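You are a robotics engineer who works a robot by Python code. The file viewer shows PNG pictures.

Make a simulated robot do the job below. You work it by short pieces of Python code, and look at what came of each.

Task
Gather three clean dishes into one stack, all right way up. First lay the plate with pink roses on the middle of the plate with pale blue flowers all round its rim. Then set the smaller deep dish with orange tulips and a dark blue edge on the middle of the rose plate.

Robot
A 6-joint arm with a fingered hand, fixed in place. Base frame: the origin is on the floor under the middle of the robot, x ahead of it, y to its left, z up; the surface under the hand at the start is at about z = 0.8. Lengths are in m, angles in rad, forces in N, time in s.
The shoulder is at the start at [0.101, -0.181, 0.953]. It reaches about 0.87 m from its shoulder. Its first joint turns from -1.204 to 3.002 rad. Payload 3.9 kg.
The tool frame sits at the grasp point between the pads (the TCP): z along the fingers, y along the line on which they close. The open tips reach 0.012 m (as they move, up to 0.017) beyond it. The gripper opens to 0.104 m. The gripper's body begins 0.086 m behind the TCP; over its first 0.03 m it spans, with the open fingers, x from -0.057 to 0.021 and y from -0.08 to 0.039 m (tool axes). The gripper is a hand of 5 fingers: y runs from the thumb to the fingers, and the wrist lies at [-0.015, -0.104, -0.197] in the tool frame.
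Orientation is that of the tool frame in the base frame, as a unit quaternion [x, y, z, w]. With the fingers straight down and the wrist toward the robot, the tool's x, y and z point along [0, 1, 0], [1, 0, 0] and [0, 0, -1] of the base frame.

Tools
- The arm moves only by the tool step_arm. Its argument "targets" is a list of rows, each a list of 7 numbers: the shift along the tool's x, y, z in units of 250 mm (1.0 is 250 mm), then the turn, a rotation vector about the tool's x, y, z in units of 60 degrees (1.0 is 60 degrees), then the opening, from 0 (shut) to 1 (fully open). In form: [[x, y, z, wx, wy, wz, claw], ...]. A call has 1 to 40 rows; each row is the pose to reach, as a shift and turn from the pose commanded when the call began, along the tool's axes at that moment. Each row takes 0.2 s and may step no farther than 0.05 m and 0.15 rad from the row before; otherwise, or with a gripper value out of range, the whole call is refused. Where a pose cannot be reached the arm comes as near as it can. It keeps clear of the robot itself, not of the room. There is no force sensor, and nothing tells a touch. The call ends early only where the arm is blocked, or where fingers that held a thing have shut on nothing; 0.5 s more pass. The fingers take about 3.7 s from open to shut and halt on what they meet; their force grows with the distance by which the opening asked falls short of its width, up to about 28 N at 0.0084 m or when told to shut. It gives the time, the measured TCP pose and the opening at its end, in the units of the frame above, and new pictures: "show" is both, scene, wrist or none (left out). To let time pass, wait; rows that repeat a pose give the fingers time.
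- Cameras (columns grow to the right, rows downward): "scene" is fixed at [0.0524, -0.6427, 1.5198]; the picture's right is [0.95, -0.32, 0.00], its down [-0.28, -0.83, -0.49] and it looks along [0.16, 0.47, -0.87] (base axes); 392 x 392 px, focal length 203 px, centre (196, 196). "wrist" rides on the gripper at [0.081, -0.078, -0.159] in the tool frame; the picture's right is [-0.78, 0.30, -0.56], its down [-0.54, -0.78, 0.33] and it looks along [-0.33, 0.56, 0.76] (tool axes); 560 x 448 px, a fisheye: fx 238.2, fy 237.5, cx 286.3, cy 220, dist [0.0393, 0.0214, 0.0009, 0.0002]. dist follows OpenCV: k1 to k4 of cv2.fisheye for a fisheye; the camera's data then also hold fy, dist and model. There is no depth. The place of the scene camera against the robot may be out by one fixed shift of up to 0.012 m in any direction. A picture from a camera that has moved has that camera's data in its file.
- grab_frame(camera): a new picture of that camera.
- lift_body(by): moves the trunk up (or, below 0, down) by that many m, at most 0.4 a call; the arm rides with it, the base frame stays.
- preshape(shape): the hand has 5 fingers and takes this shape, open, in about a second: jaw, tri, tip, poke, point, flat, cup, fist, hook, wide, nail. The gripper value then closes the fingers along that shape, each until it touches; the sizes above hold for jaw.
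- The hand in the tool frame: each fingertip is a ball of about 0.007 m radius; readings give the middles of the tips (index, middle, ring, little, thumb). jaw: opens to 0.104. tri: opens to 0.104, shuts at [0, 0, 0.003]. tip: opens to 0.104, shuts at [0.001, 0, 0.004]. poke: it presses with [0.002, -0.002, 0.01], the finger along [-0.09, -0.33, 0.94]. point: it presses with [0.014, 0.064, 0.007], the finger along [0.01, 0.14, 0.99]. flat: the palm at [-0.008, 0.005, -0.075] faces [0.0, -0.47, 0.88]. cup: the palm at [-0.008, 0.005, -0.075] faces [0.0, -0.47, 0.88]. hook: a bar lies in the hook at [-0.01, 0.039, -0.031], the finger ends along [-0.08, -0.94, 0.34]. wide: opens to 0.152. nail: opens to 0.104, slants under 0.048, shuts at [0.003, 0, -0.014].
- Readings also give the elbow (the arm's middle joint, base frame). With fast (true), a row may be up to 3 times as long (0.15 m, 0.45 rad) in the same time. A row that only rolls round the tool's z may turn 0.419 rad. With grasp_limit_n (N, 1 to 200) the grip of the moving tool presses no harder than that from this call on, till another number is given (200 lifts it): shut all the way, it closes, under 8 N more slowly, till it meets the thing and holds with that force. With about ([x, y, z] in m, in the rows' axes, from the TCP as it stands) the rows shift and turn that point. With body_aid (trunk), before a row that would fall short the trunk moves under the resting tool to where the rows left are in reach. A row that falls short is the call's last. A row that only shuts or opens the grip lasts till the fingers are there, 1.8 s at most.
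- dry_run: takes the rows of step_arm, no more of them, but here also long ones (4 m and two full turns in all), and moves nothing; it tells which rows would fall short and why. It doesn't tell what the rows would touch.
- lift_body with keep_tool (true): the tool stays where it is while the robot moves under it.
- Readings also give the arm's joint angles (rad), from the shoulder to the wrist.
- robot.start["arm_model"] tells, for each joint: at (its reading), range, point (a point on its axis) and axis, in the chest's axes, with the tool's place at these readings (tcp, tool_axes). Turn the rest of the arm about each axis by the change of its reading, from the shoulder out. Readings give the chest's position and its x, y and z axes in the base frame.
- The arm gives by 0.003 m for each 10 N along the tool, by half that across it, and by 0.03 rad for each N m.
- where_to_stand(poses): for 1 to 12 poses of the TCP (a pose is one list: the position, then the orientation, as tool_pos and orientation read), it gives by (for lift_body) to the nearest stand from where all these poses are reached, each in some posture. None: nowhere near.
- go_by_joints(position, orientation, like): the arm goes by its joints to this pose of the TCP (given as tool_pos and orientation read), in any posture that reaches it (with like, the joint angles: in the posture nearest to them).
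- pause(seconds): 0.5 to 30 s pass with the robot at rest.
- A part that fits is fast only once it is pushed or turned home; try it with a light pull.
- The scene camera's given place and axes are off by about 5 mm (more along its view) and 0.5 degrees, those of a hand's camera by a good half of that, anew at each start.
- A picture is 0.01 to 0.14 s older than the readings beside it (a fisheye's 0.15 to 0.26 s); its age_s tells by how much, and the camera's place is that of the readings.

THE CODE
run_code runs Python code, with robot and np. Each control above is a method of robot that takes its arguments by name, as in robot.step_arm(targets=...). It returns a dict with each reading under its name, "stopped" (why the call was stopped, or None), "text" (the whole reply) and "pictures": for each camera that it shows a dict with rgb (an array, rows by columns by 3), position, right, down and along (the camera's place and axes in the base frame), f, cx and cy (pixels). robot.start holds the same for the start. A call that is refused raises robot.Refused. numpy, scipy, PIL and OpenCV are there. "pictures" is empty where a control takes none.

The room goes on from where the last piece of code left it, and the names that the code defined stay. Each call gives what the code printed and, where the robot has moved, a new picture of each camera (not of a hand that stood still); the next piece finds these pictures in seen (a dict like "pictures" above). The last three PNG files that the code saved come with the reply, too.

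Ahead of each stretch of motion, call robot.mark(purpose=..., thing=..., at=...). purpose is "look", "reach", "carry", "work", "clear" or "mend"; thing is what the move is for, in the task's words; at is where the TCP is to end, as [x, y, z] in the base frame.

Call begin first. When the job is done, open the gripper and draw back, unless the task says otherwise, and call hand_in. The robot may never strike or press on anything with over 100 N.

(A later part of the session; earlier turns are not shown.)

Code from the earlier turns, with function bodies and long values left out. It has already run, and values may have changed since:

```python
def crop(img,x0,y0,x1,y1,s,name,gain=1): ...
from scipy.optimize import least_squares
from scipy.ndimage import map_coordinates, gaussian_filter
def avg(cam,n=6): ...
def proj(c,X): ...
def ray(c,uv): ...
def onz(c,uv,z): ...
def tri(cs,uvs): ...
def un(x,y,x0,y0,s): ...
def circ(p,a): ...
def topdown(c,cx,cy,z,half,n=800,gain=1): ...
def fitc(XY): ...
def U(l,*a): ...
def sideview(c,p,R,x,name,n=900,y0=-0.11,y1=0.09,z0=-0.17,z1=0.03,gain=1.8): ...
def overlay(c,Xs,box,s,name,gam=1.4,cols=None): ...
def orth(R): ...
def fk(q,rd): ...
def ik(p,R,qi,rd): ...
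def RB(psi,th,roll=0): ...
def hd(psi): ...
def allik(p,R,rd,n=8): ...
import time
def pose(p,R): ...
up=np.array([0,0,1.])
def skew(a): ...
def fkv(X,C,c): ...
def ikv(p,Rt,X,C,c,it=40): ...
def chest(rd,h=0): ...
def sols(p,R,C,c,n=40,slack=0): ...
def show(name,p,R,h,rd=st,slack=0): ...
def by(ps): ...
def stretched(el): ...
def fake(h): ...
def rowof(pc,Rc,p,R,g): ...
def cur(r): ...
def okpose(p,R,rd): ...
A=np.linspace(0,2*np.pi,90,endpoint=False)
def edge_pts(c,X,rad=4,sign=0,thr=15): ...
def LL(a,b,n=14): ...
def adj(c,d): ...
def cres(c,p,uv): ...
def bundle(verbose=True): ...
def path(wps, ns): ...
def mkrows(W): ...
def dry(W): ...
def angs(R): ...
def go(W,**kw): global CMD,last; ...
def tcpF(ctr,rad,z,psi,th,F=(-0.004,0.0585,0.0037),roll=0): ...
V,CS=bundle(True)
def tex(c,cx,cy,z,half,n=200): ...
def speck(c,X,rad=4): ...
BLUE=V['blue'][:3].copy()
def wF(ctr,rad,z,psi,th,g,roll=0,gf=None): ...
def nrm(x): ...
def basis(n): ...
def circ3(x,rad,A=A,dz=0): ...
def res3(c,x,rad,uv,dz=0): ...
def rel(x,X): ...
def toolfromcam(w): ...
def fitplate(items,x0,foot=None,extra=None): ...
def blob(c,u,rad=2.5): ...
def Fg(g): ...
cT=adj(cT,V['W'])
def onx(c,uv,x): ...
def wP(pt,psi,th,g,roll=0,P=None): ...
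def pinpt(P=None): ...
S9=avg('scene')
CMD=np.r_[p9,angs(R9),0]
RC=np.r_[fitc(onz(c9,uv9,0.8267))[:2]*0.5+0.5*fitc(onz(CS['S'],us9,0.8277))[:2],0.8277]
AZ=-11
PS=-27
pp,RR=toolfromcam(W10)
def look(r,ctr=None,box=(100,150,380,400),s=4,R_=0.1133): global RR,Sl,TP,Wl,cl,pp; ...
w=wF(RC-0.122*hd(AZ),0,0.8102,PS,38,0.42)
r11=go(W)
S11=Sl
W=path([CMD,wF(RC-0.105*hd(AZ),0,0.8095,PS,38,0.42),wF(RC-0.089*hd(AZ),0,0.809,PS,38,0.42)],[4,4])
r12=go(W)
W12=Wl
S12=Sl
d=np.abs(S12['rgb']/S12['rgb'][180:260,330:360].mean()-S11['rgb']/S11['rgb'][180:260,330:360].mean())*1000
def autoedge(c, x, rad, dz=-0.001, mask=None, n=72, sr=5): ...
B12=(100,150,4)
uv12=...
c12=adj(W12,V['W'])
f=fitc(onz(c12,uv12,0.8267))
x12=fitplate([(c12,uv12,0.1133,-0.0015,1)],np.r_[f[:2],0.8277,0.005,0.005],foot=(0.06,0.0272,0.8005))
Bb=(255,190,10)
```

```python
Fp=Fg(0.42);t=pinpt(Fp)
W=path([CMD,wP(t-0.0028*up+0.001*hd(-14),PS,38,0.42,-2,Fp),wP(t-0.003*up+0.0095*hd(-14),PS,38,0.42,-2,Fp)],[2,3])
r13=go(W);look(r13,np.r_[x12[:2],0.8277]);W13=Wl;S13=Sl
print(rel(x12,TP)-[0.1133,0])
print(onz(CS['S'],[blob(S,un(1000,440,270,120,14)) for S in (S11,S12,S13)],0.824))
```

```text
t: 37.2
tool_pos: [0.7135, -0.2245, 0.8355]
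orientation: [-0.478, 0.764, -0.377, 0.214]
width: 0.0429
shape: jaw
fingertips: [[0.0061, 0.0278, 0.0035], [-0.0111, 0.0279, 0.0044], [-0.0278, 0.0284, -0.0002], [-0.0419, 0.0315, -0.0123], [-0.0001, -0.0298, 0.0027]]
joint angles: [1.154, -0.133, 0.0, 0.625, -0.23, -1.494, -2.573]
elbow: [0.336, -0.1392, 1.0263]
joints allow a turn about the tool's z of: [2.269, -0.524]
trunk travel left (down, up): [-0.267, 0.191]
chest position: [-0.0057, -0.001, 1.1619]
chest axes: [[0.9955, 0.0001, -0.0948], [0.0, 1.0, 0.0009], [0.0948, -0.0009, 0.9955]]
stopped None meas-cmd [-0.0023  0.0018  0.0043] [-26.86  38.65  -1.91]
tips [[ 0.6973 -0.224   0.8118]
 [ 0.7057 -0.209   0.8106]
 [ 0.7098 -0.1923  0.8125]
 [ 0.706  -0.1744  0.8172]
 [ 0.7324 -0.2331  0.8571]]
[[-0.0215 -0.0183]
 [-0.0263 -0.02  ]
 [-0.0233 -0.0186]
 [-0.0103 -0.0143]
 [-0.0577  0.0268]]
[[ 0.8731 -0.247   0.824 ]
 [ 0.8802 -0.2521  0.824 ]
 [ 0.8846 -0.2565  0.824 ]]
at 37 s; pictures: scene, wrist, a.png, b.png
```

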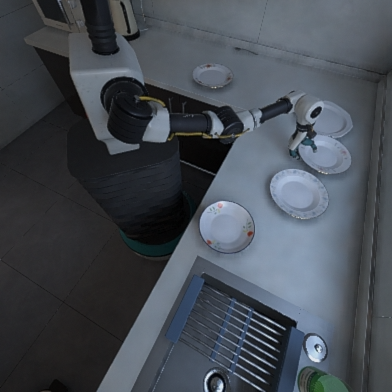

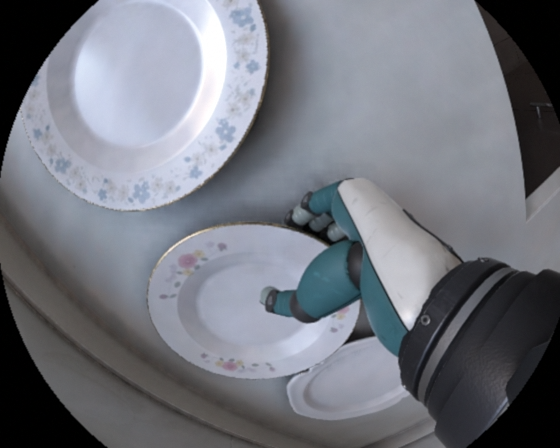

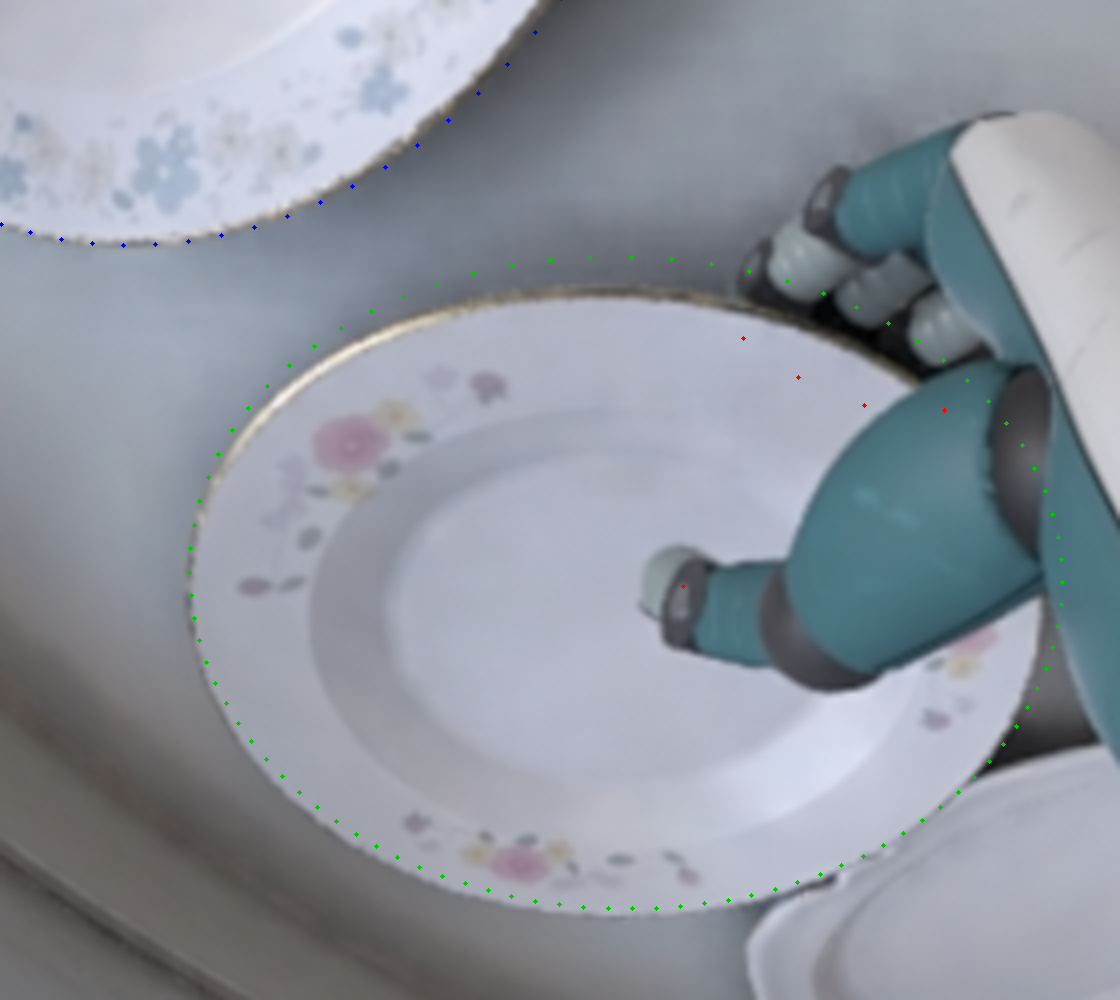

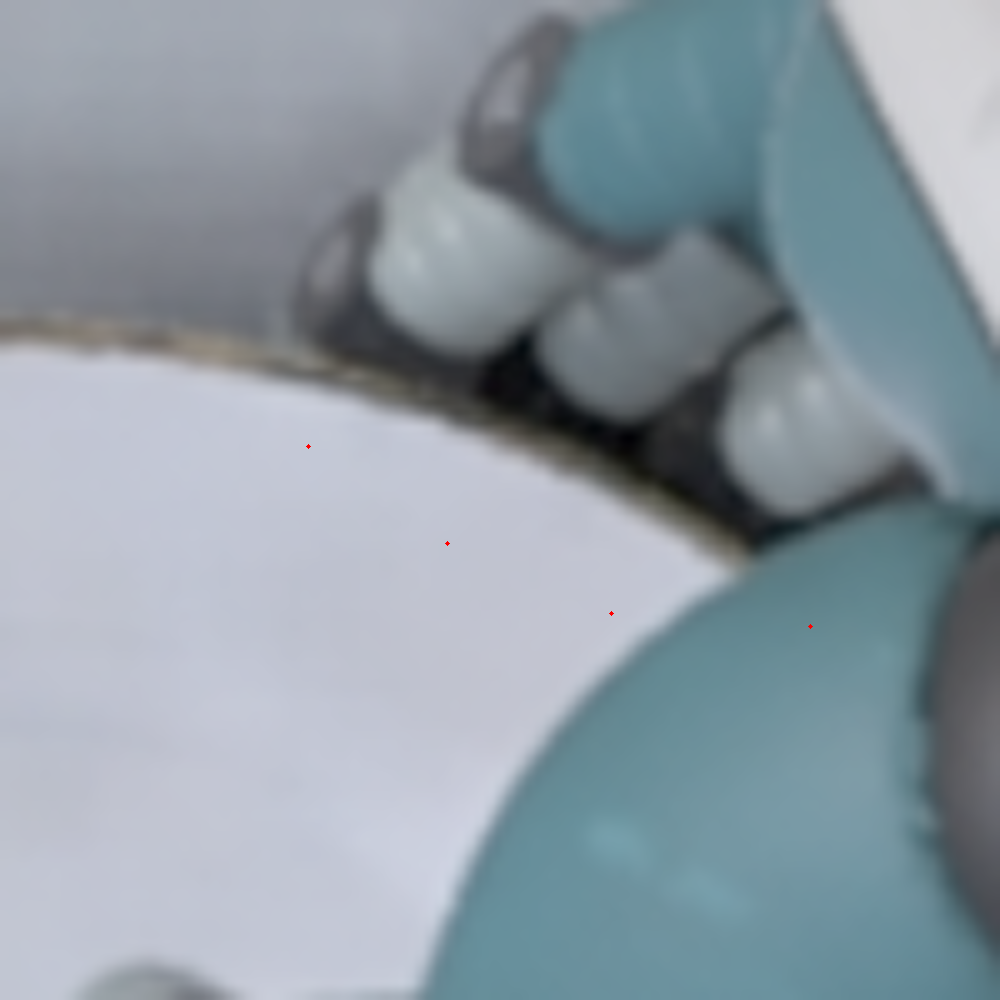

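```python
def trackplate(c,x,rad,mask,foot=(0.06,0.0272,0.8005),its=(9,4,3),extra_items=[]):
    for sr in its:
        uv=autoedge(c,x,rad,mask=mask,sr=sr)
        import io,contextlib
        with contextlib.redirect_stdout(io.StringIO()) as o: x=fitplate([(c,uv,rad-0.001,0,1)]+extra_items,x,foot=foot)
    print(len(uv),o.getvalue().strip());return x,uv
m=lambda u: not (318<u[0]<362 and 240<u[1]<312)
x13,uv=trackplate(cl,x12+[0.004,-0.004,0,0,0],0.1133,m);print(rel(x13,TP)-[0.1133,0])
overlay(cl,[circ3(x13,0.1133)],(100,150,380,400),4,'c.png',1.2)
PL=np.array([-0.038,0.0305,-0.009])
t=pinpt(PL);print(t)
W=path([CMD,wP(t+0.010*up,PS,35,0.42,3,PL),wP(t+0.016*up+0.001*hd(-30),-10,30,0.42,5,PL)],[3,7])
dry(W)
for w in W[[2,-1]]: show('',w[:3],RB(*w[3:6]),0,r13);print(np.array(r13['fingertips'])@RB(*w[3:6]).T+w[:3])
```

```text
60 plate [ 0.7957 -0.2388  0.8271] tilt 0.4 toward az -47 rms 0.56
[[-0.0136 -0.0169]
 [-0.0182 -0.0182]
 [-0.0152 -0.0164]
 [-0.0025 -0.0118]
 [-0.0493  0.0286]]
[ 0.7097 -0.1813  0.8114]
every row is in reach
fingertips at the last pose, as now bent (base frame): [[0.715, -0.227, 0.82], [0.718, -0.21, 0.821], [0.717, -0.193, 0.824], [0.708, -0.177, 0.829], [0.743, -0.23, 0.871]]
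 [ 1.06 -0.11  0.81 -0.18 -1.48 -2.59] marg 0.29 elb [ 0.32 -0.14  1.  ] w [ 0.63 -0.18  1.04]
[[ 0.7003 -0.2256  0.8141]
 [ 0.7087 -0.2106  0.8144]
 [ 0.7126 -0.194   0.8175]
 [ 0.7085 -0.1764  0.8227]
 [ 0.7309 -0.237   0.862 ]]
 [ 0.99 -0.07  0.97 -0.05 -1.46 -2.91] marg 0.09 elb [ 0.31 -0.16  0.98] w [ 0.61 -0.21  1.04]
[[ 0.715  -0.2268  0.8196]
 [ 0.7187 -0.21    0.8206]
 [ 0.7174 -0.1931  0.8239]
 [ 0.7079 -0.1774  0.8285]
 [ 0.743  -0.2299  0.8703]]
at 37 s; pictures: scene, wrist, c.png
```

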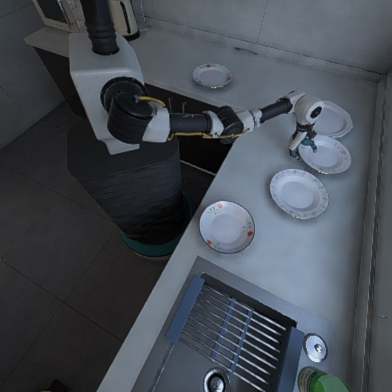

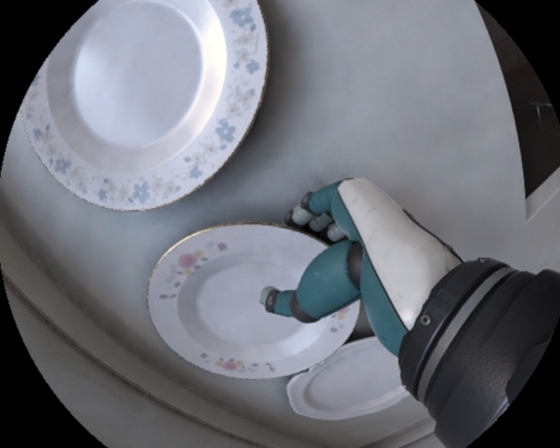

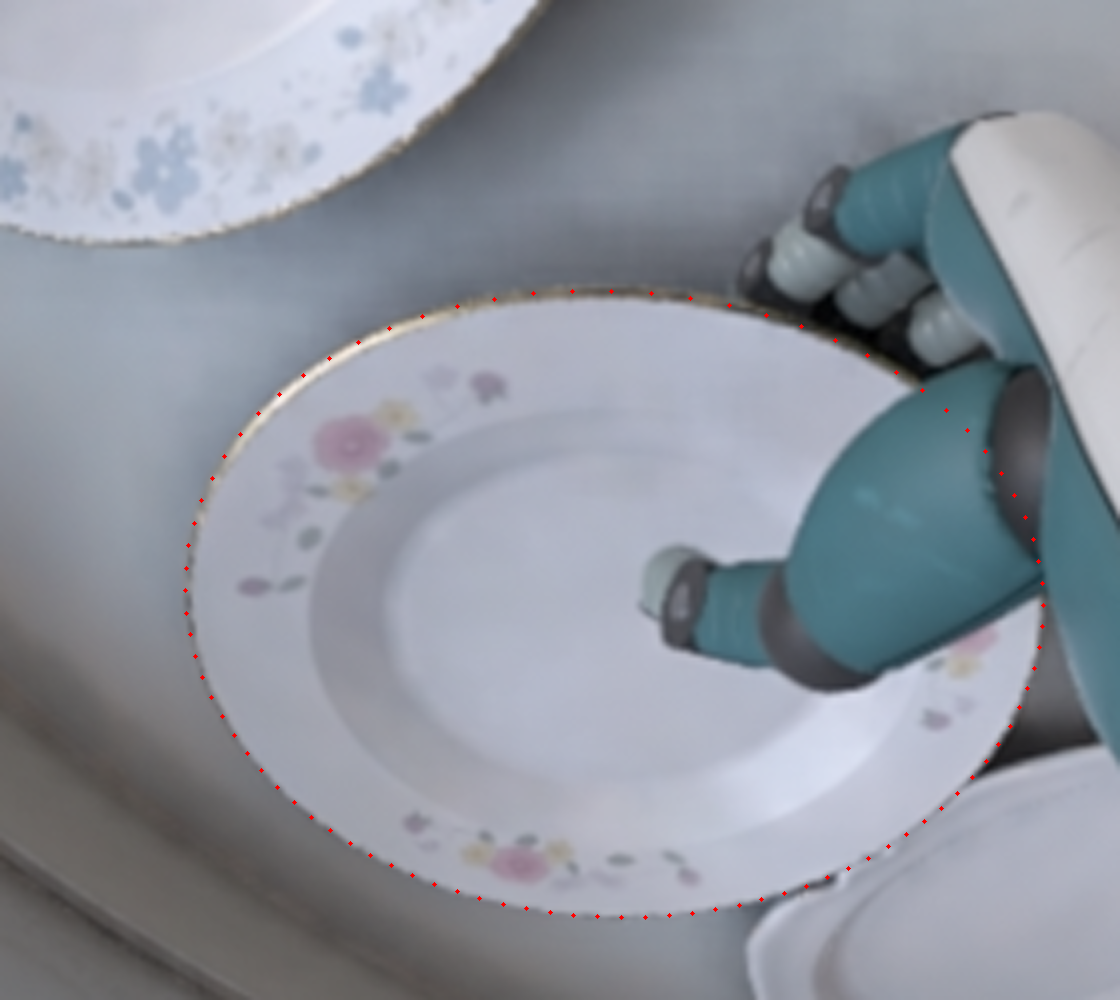

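```python
t=pinpt(PL)+np.array([-0.001,0.0005,0])
W=path([CMD,wP(t+0.010*up,PS,35,0.42,3,PL),wP(t+0.016*up+0.001*hd(-30),-10,30,0.42,5,PL)],[3,7])
robot.mark(purpose='mend',thing='plate with pink roses',at=[float(v) for v in W[-1,:3]])
r14=go(W);look(r14,np.r_[x13[:2],0.8277]);W14=Wl;S14=Sl
m=lambda u: not (300<u[0]<362 and 205<u[1]<322)
x14,uv=trackplate(cl,x13+[0.002,-0.002,0.003,0.05,-0.03],0.1133,m);print(rel(x14,TP)-[0.1133,0])
overlay(cl,[circ3(x14,0.1133),TP],(100,150,380,400),4,'a.png',1.2)
overlay(adj(Sl,V['S']),[circ3(x14,0.1133)],(275,100,360,190),11,'c.png',1.3)
```

```text
t: 39.5
tool_pos: [0.7262, -0.2245, 0.8464]
orientation: [-0.54, 0.674, -0.361, 0.351]
width: 0.0436
shape: jaw
fingertips: [[0.0058, 0.0283, 0.0041], [-0.0103, 0.0293, 0.0046], [-0.0293, 0.0312, 0.0002], [-0.0418, 0.0307, -0.013], [-0.0001, -0.0298, 0.0027]]
joint angles: [0.962, -0.079, 0.0, 1.025, -0.066, -1.473, -2.911]
elbow: [0.3046, -0.1547, 0.9726]
joints allow a turn about the tool's z of: [2.618, -0.175]
trunk travel left (down, up): [-0.267, 0.191]
chest position: [-0.0017, -0.0021, 1.1645]
chest axes: [[0.9952, 0.0002, -0.0974], [0.0, 1.0, 0.0019], [0.0974, -0.0019, 0.9952]]
stopped None meas-cmd [ 0.0009 -0.0001  0.0005] [-9.82 29.63  4.78]
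tips [[ 0.7153 -0.2262  0.8194]
 [ 0.718  -0.2103  0.8196]
 [ 0.7165 -0.1909  0.8217]
 [ 0.7075 -0.1773  0.8297]
 [ 0.7427 -0.2293  0.8709]]
51 plate [ 0.802  -0.2393  0.8308] tilt 2.9 toward az -55 rms 0.44
[[-0.0267 -0.0156]
 [-0.0254 -0.0159]
 [-0.0158 -0.0147]
 [-0.0006 -0.0076]
 [-0.0522  0.0369]]
at 39 s; pictures: scene, wrist, b.png, a.png, c.png
```

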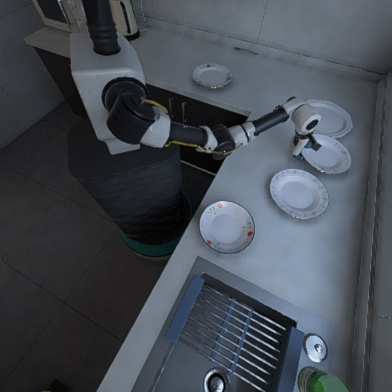

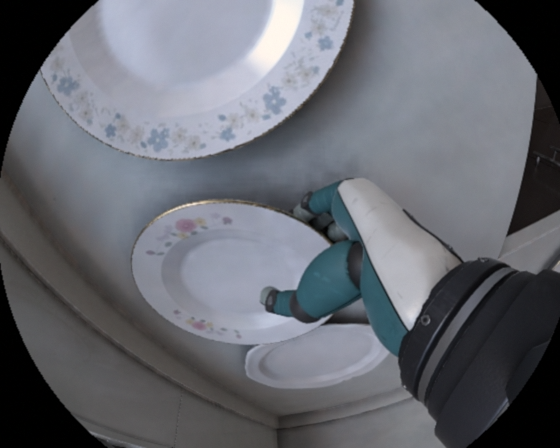

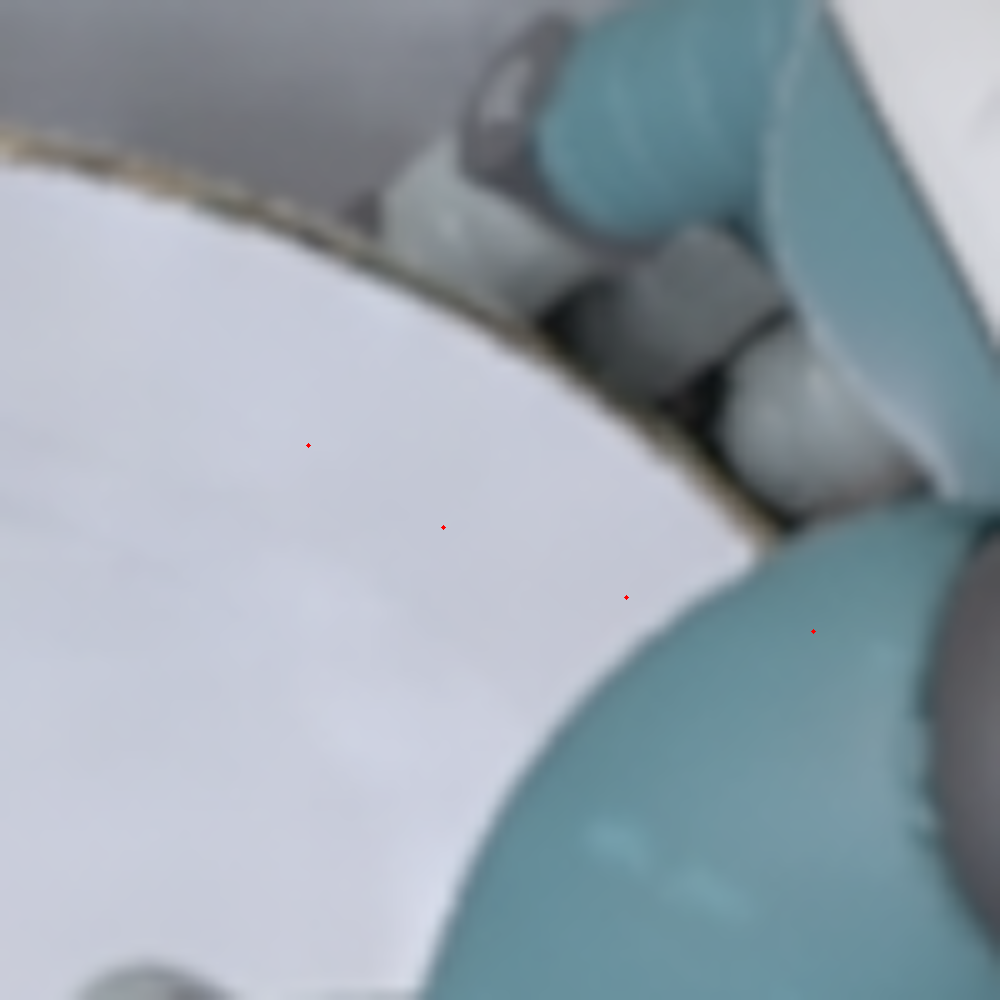

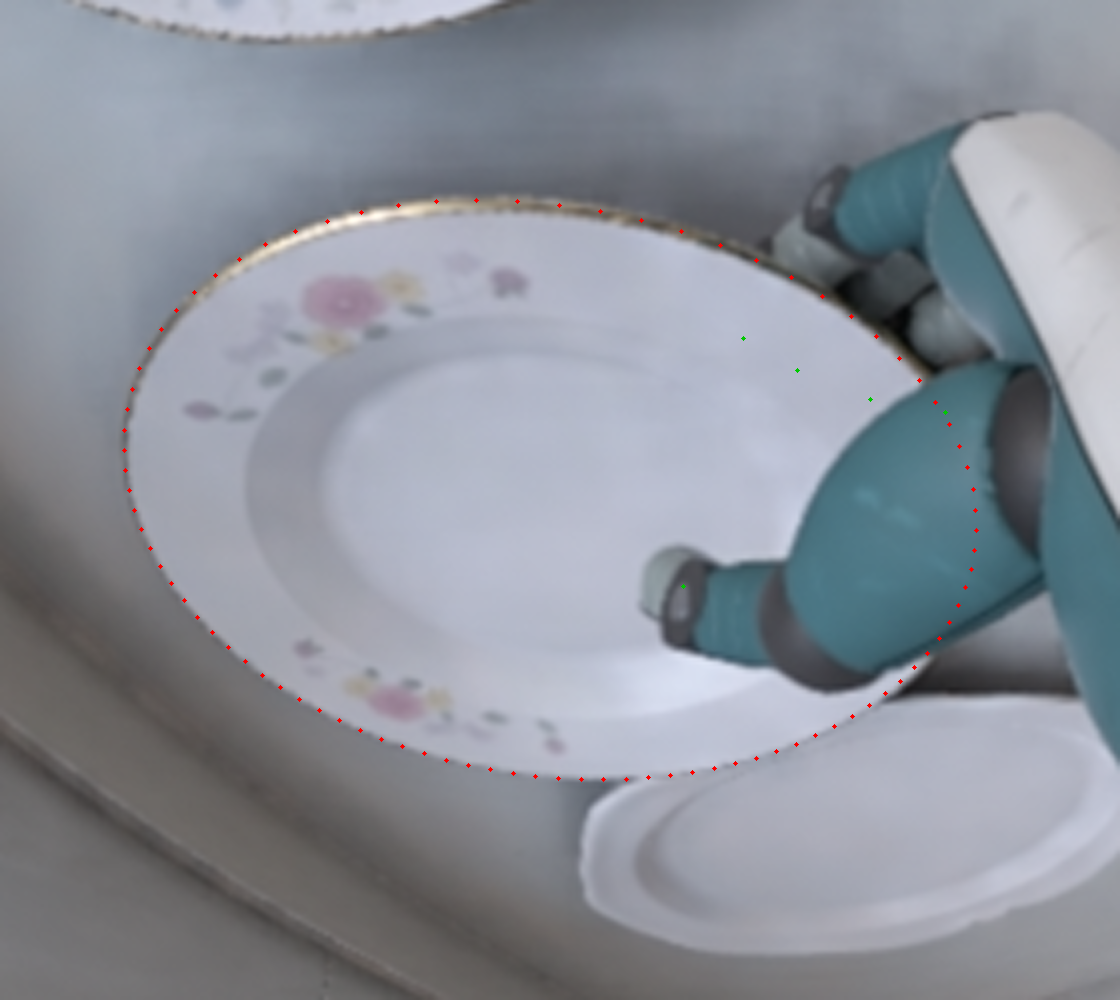

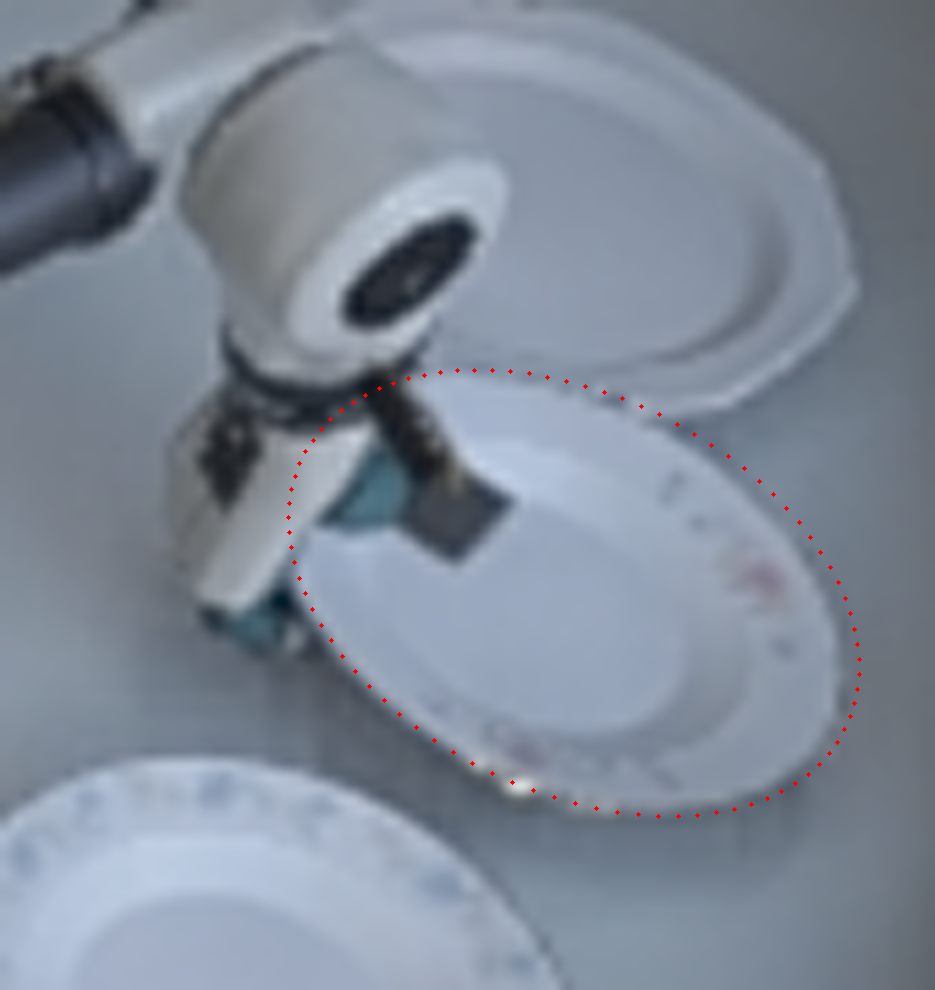

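```python
t=pinpt((-0.003,0.029,0.0043));print(t)
W=[]
for s in np.linspace(0,1,11)[1:]:
    g=0.42-0.38*s
    y=max(0.0075+0.051*g,0.012)
    W.append(wP(t+0.008*s*hd(-12)+(0.841-t[2])*s**0.85*up,-10-1*s,30-13*s,g,5-5*s,(-0.003,y,0.004)))
for i in range(3): W.append(np.r_[W[-1][:6],0])
W=np.array(W);print(W[[0,4,9]])
robot.mark(purpose='reach',thing='plate with pink roses',at=[float(v) for v in W[-1,:3]])
r15=go(W);look(r15);W15=Wl;S15=Sl
m=lambda u: not (268<u[0]<362 and 205<u[1]<308)
x15,uv=trackplate(cl,np.r_[x14[:2]+[0.004,0],0.836,0.14,-0.04],0.1133,m);print(rel(x15,TP)-[0.1133,0])
overlay(cl,[circ3(x15,0.1133),TP],(100,150,380,400),4,'a.png',1.2)
overlay(adj(Sl,V['S']),[circ3(x15,0.1133)],(275,100,360,190),11,'c.png',1.3)
```

```text
[ 0.7157 -0.2173  0.819 ]
[[  0.7249  -0.224    0.8474 -10.1     28.7      4.5      0.382 ]
 [  0.7228  -0.2226   0.8503 -10.5     23.5      2.5      0.23  ]
 [  0.7226  -0.2218   0.8536 -11.      17.       0.       0.04  ]]
t: 42.8
tool_pos: [0.7222, -0.221, 0.8525]
orientation: [-0.512, 0.621, -0.458, 0.377]
width: 0.0085
shape: jaw
fingertips: [[0.0083, 0.0115, 0.0039], [-0.0103, 0.0121, 0.0035], [-0.0272, 0.0107, 0.0002], [-0.0431, 0.0196, -0.0118], [0.0033, -0.0008, -0.0013]]
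joint angles: [0.81, -0.145, 0.0, 1.187, -0.269, -1.297, -2.897]
elbow: [0.2741, -0.1317, 0.9342]
joints allow a turn about the tool's z of: [2.443, -0.175]
trunk travel left (down, up): [-0.267, 0.191]
chest position: [-0.0015, -0.0019, 1.1645]
chest axes: [[0.9952, 0.0002, -0.0975], [0.0, 1.0, 0.0017], [0.0975, -0.0017, 0.9952]]
stopped None meas-cmd [-0.0004  0.0008 -0.0011] [-11.02  17.22  -0.04]
tips [[ 0.7209 -0.2292  0.8404]
 [ 0.7239 -0.2109  0.8399]
 [ 0.7245 -0.1937  0.8422]
 [ 0.7137 -0.1754  0.8372]
 [ 0.7206 -0.224   0.8537]]
53 plate [ 0.803  -0.2412  0.8395] tilt 10.5 toward az -12 rms 0.41
[[-0.0331 -0.0136]
 [-0.0312 -0.0142]
 [-0.0235 -0.0125]
 [-0.0053 -0.0199]
 [-0.0294 -0.0008]]
at 43 s; pictures: scene, wrist, b.png, a.png, c.png
```

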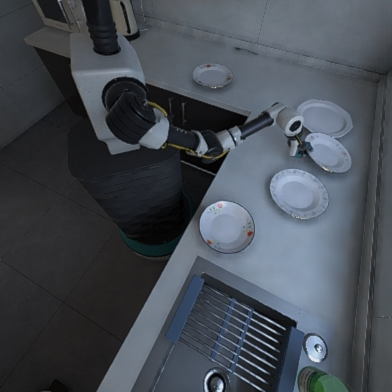

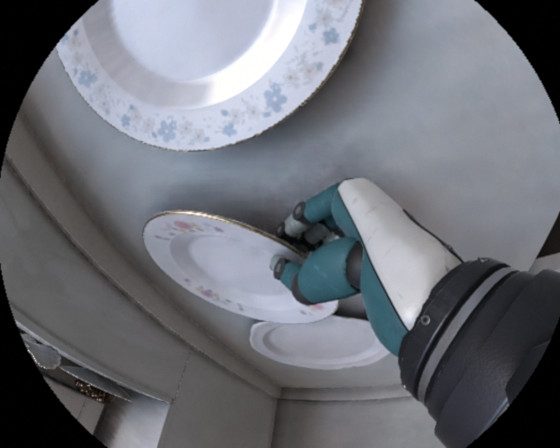

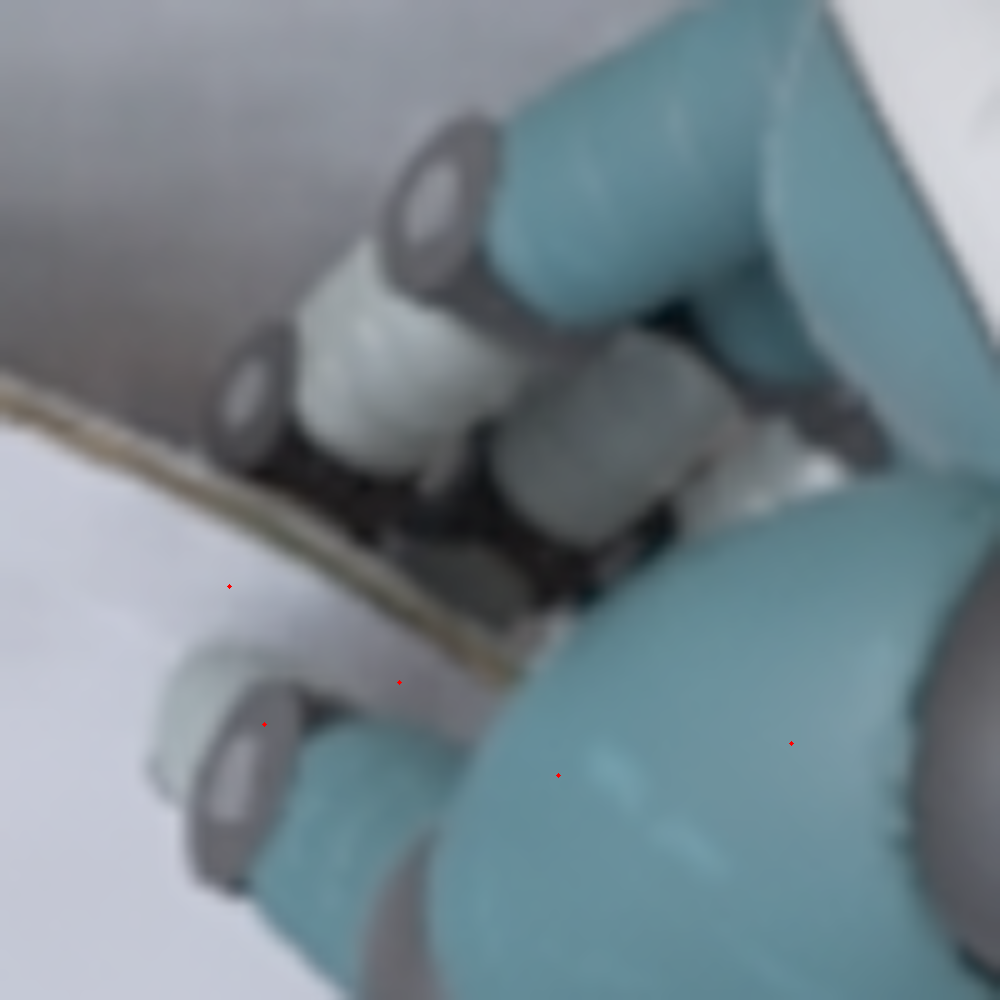

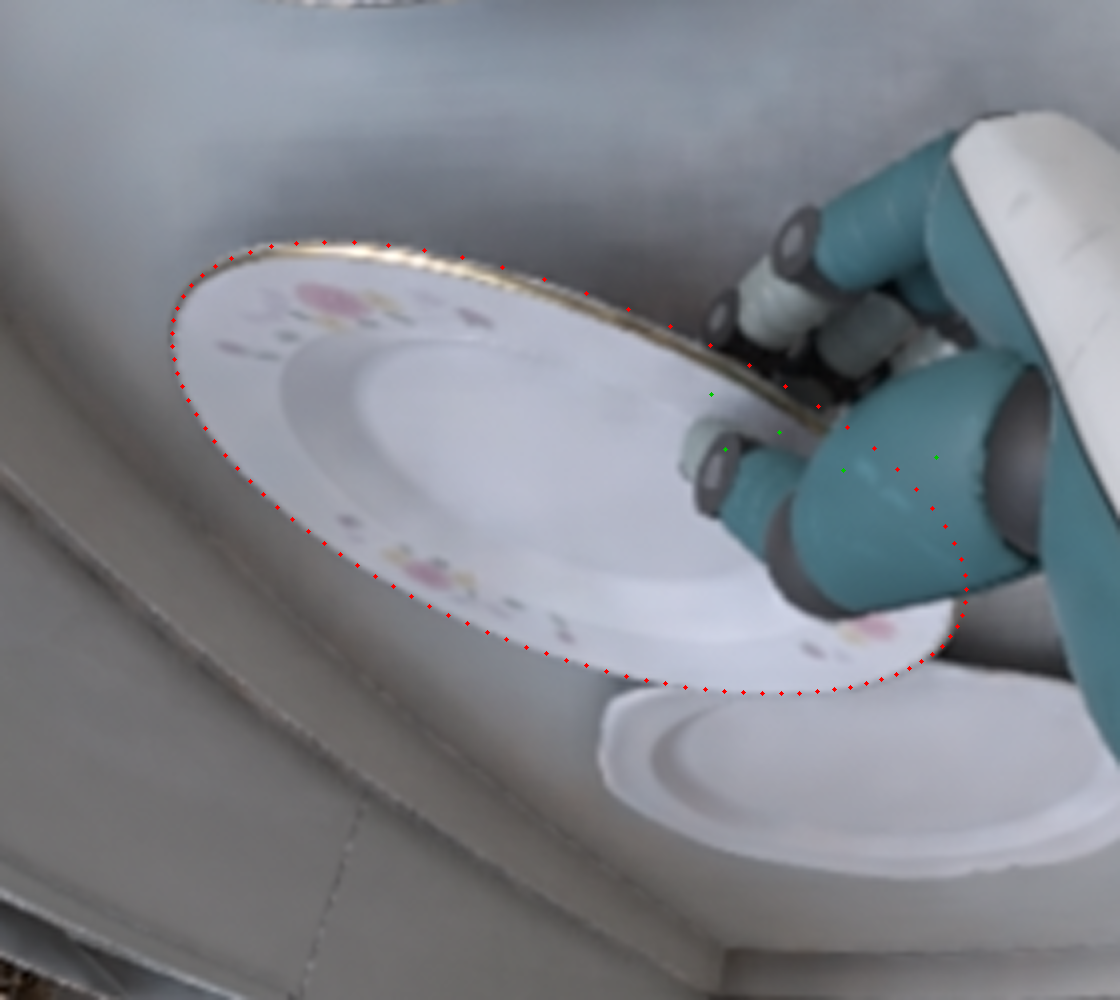

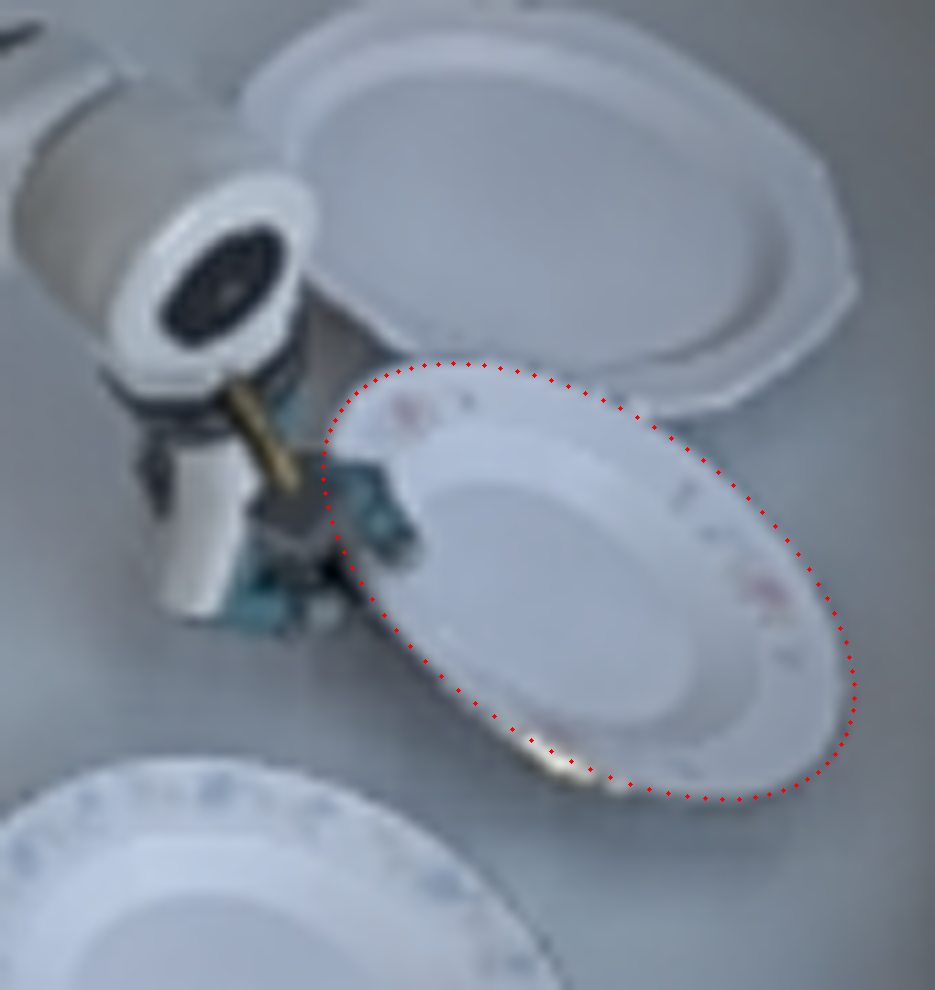

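```python
pt=pinpt()
robot.mark(purpose='carry',thing='plate with pink roses',at=[float(v) for v in BLUE-0.085*hd(-20)+0.04*up])
W=path([CMD,wP(pt+0.011*up,-12,-3,0)],[8])
r16=go(W);look(r16);W16=Wl;S16=Sl
crop(Sl['rgb'],275,100,360,190,11,'c.png',1.4)
```

```text
t: 45.8
tool_pos: [0.721, -0.2206, 0.8665]
orientation: [0.436, -0.535, 0.562, -0.456]
width: 0.0083
shape: jaw
fingertips: [[0.0066, 0.0106, 0.0032], [-0.0113, 0.0137, 0.0039], [-0.0272, 0.0078, 0.0003], [-0.0425, 0.0155, -0.0128], [0.001, -0.0034, -0.0001]]
joint angles: [0.621, -0.178, 0.0, 1.312, -0.429, -0.899, -2.833]
elbow: [0.225, -0.1222, 0.8955]
joints allow a turn about the tool's z of: [1.745, -2.094]
trunk travel left (down, up): [-0.267, 0.191]
chest position: [-0.0016, -0.002, 1.1645]
chest axes: [[0.9952, 0.0002, -0.0975], [0.0, 1.0, 0.0018], [0.0975, -0.0018, 0.9952]]
stopped None meas-cmd [0.0011 0.0007 0.0019] [-11.77  -2.72  -0.12]
tips [[ 0.7233 -0.2278  0.8561]
 [ 0.7277 -0.2105  0.853 ]
 [ 0.7272 -0.1941  0.8587]
 [ 0.7179 -0.1766  0.8503]
 [ 0.7205 -0.2215  0.8699]]
at 46 s; pictures: scene, wrist, a.png, b.png, c.png
```

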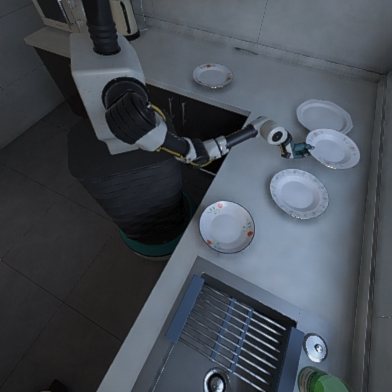

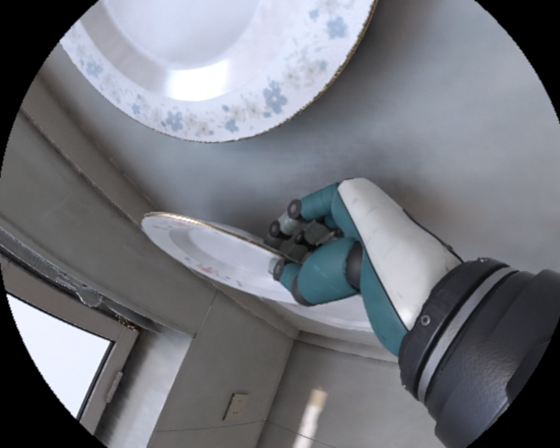

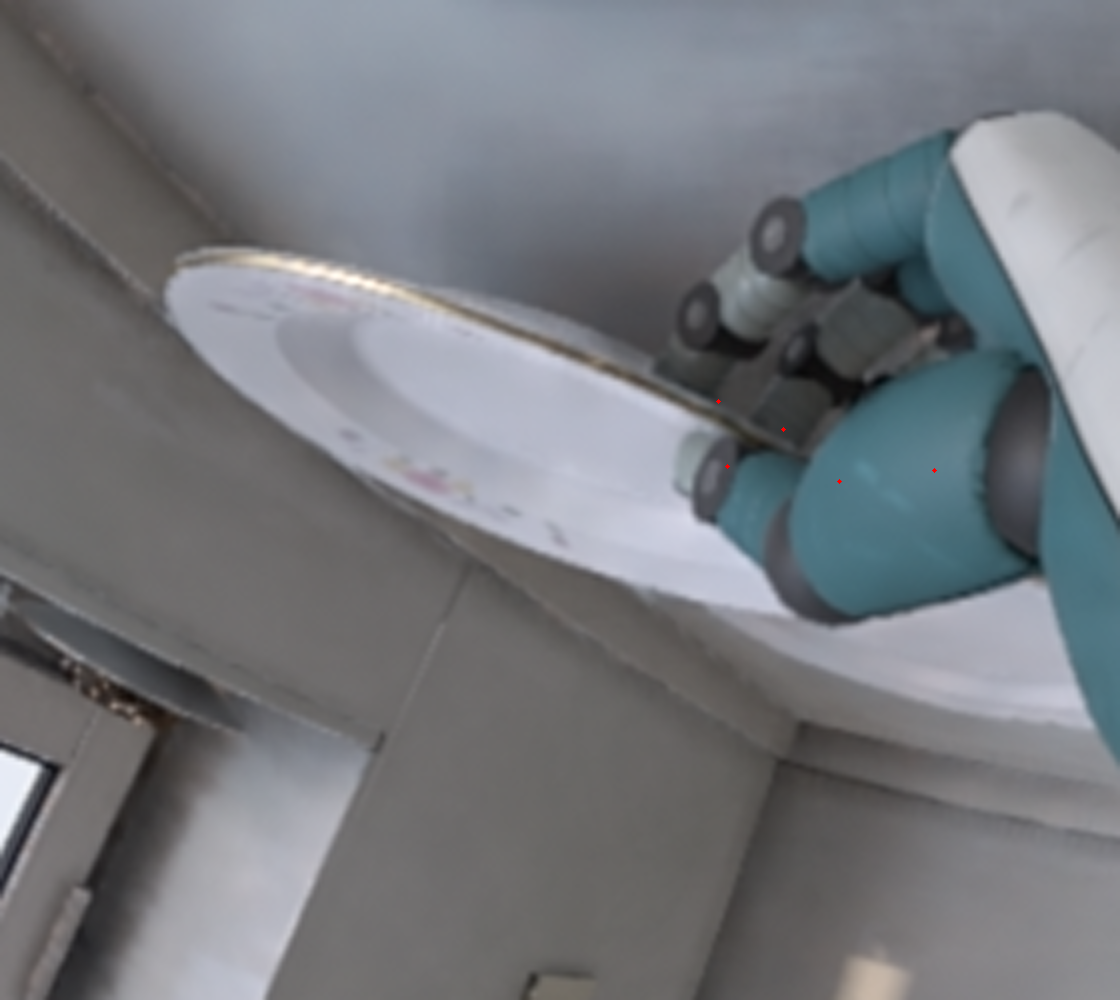

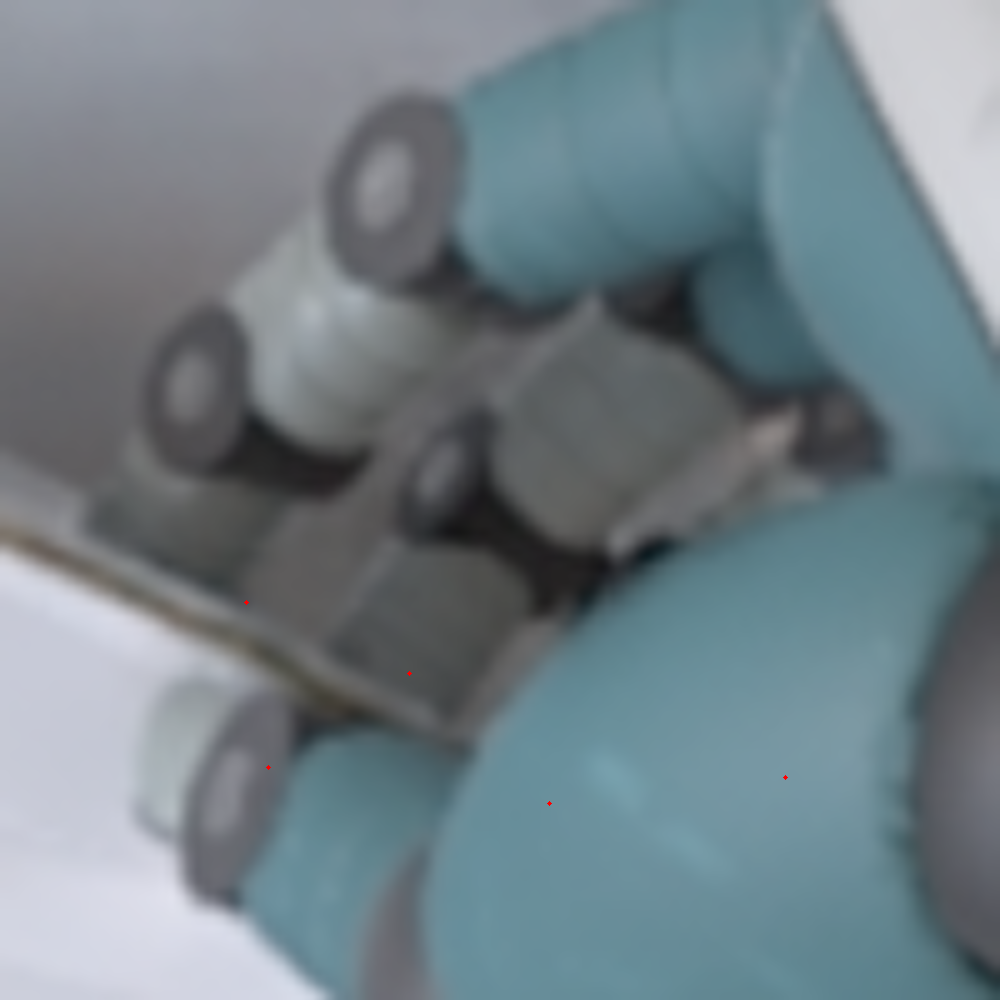

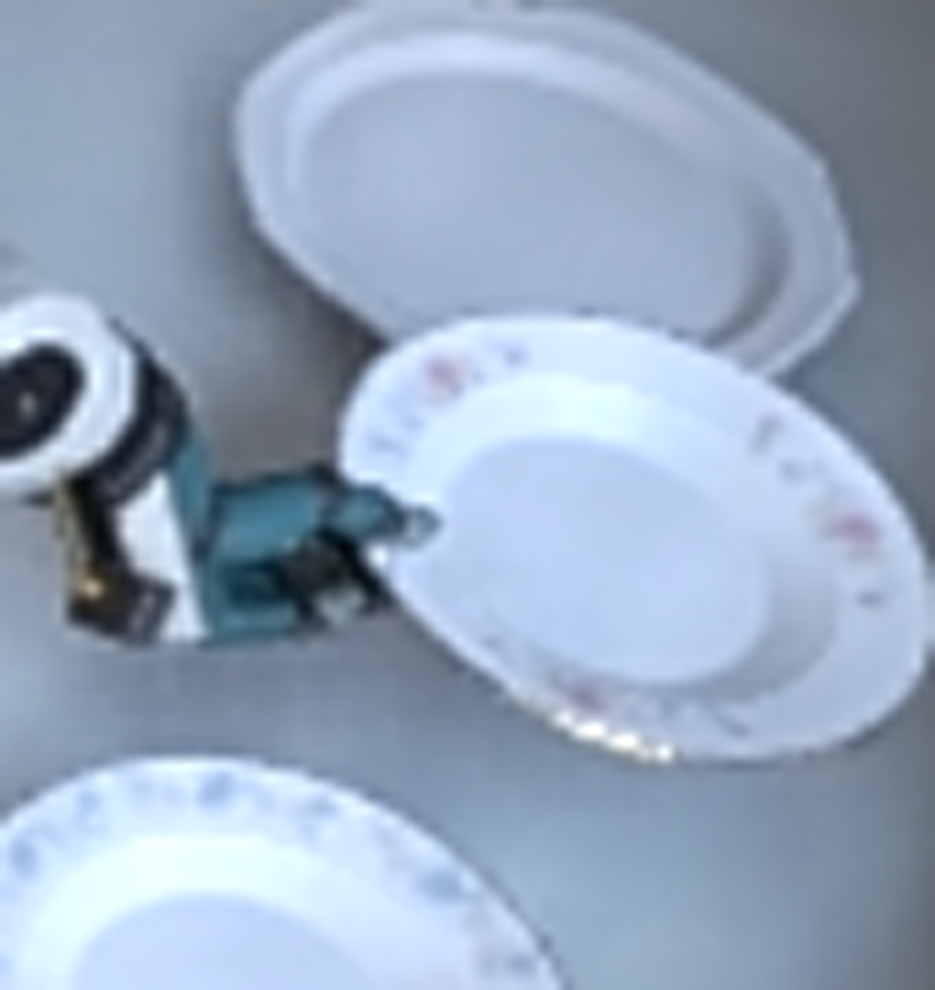

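```python
uv16=U([(164,295),(178,262),(230,250),(320,265),(420,298),(520,335),(620,372),(720,420),(185,340),(260,410),(380,485),(520,550),(660,593),(780,616)],*B12)
us16=U([(338,445),(365,372),(440,325),(540,311),(670,335),(790,400),(880,490),(933,590),(920,680),(850,742),(750,763),(520,700),(430,630)],275,100,11)
um16=U([(275,340),(300,318),(310,390),(400,450)],*B12)
x16=fitplate([(cl,uv16,0.1133,-0.001,1),(cl,um16,0.0809,-0.007,1.5),(CS['S'],us16,0.1123,0,0.5)],np.r_[0.81,-0.24,0.865,0.02,0.01])
print(rel(x16,TP)-[0.1133,0])
inhand=(RR.T@(x16[:3]-pp),RR.T@nrm(x16));print(inhand)
w=robot.grab_frame(camera='wrist')['pictures']['wrist']
crop(np.vstack([W16['rgb'][200:310,130:330],w['rgb'][200:310,130:330]]),0,0,200,220,5,'a.png',1.1)
```

```text
plate [ 0.7943 -0.2476  0.8733] tilt 3.6 toward az 37 rms 1.49
[[-0.0397 -0.0208]
 [-0.0371 -0.0231]
 [-0.0272 -0.0168]
 [-0.0087 -0.025 ]
 [-0.0347 -0.0069]]
(array([ 0.0116, -0.0038,  0.0781]), array([-0.0423, -0.9951,  0.0893]))
at 46 s; pictures: a.png
```

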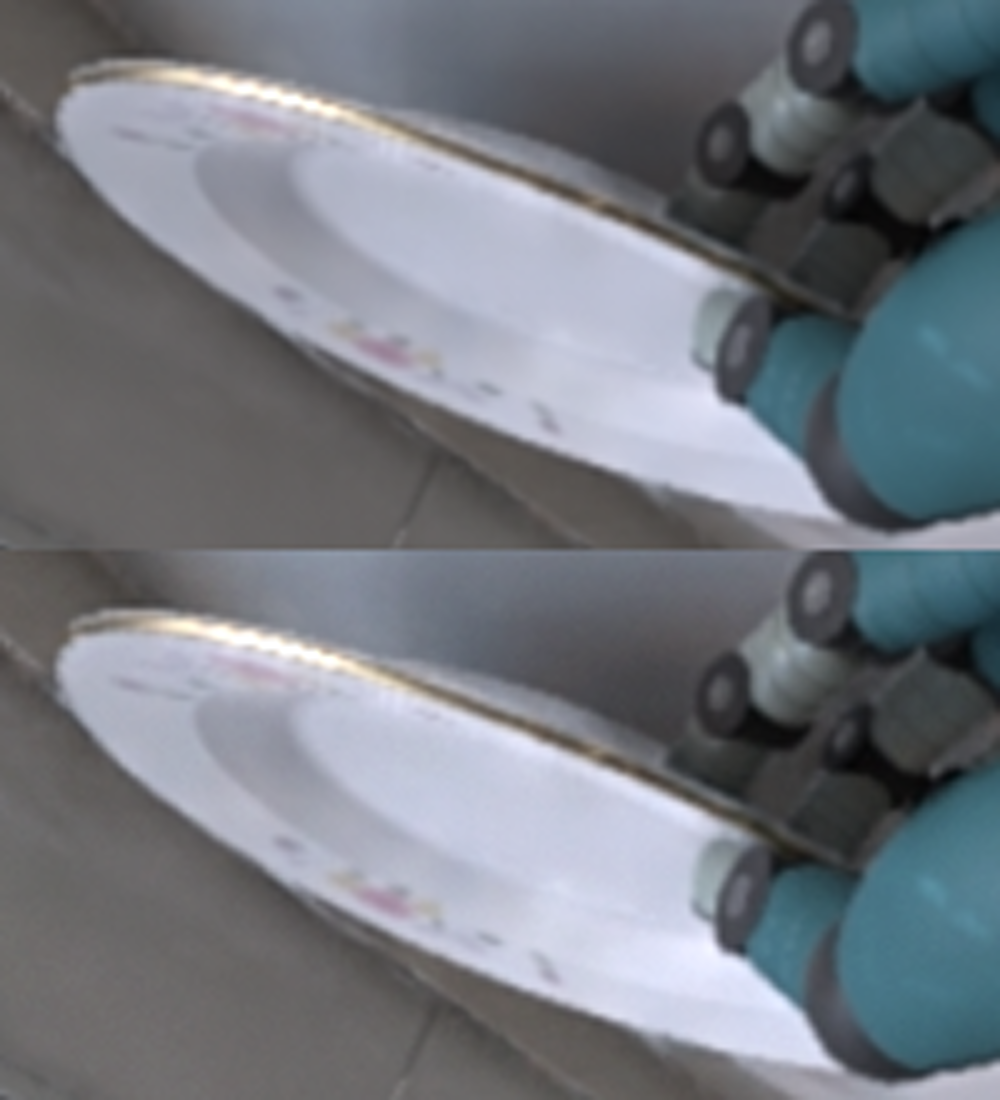

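```python
def fitplate(items,x0,foot=None,extra=None):
    def f(x):
        o=[res3(c,x,rad,uv,dz)/sg for c,uv,rad,dz,sg in items]
        if foot is not None:
            n=nrm(x);o.append([(x[2]-foot[1]*n[2]-foot[0]*np.hypot(n[0],n[1])-foot[2])/0.0007])
        if extra: o.append(extra(x))
        return np.concatenate(o)
    def jac(x):
        h=np.array([2e-4,2e-4,2e-4,2e-3,2e-3]);return np.array([(f(x+np.eye(5)[i]*h)-f(x-np.eye(5)[i]*h))/(2*h[i]) for i in range(5)]).T
    s=least_squares(f,x0,jac,loss='soft_l1',x_scale=[.01,.01,.01,.1,.1])
    x=s.x;print('plate',x[:3],'tilt %.1f toward az %.0f'%(np.degrees(np.arccos(nrm(x)[2])),np.degrees(np.arctan2(x[4],x[3]))),'rms %.2f'%np.sqrt(np.mean(s.fun**2)));return x
it=[(cl,uv16,0.1133,-0.001,1),(cl,um16,0.0809,-0.007,1.5),(CS['S'],us16,0.1123,0,0.5)]
xa=fitplate(it,np.r_[0.81,-0.24,0.865,0.02,0.01]);xb=fitplate(it[:2],np.r_[0.81,-0.24,0.865,0.02,0.01]);xc=fitplate(it[2:],np.r_[0.81,-0.24,0.865,0.02,0.01])
for x in (xa,xb,xc): print(rel(x,TP)-[0.1133,0])
overlay(cl,[circ3(x,0.1133) for x in (xa,xb,xc)],(100,150,380,400),4,'a.png',1.2)
overlay(adj(Sl,V['S']),[circ3(x,0.1133) for x in (xa,xb,xc)]+[TP],(285,110,370,190),11,'c.png',1.3)
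S16b=avg('scene');crop(S16b['rgb'],285,110,370,190,11,'b.png',1.4)
```

```text
plate [ 0.7943 -0.2476  0.8733] tilt 3.6 toward az 37 rms 1.49
plate [ 0.8082 -0.2527  0.8684] tilt 3.9 toward az 53 rms 0.56
plate [ 0.7923 -0.2486  0.8765] tilt 3.0 toward az -32 rms 0.26
[[-0.0397 -0.0208]
 [-0.0371 -0.0231]
 [-0.0272 -0.0168]
 [-0.0087 -0.025 ]
 [-0.0347 -0.0069]]
[[-0.0245 -0.0152]
 [-0.022  -0.0172]
 [-0.0128 -0.0107]
 [ 0.0055 -0.0185]
 [-0.0197 -0.0012]]
[[-0.0418 -0.0249]
 [-0.0392 -0.0284]
 [-0.029  -0.0232]
 [-0.0108 -0.0325]
 [-0.0365 -0.0115]]
at 46 s; pictures: a.png, c.png, b.png
```

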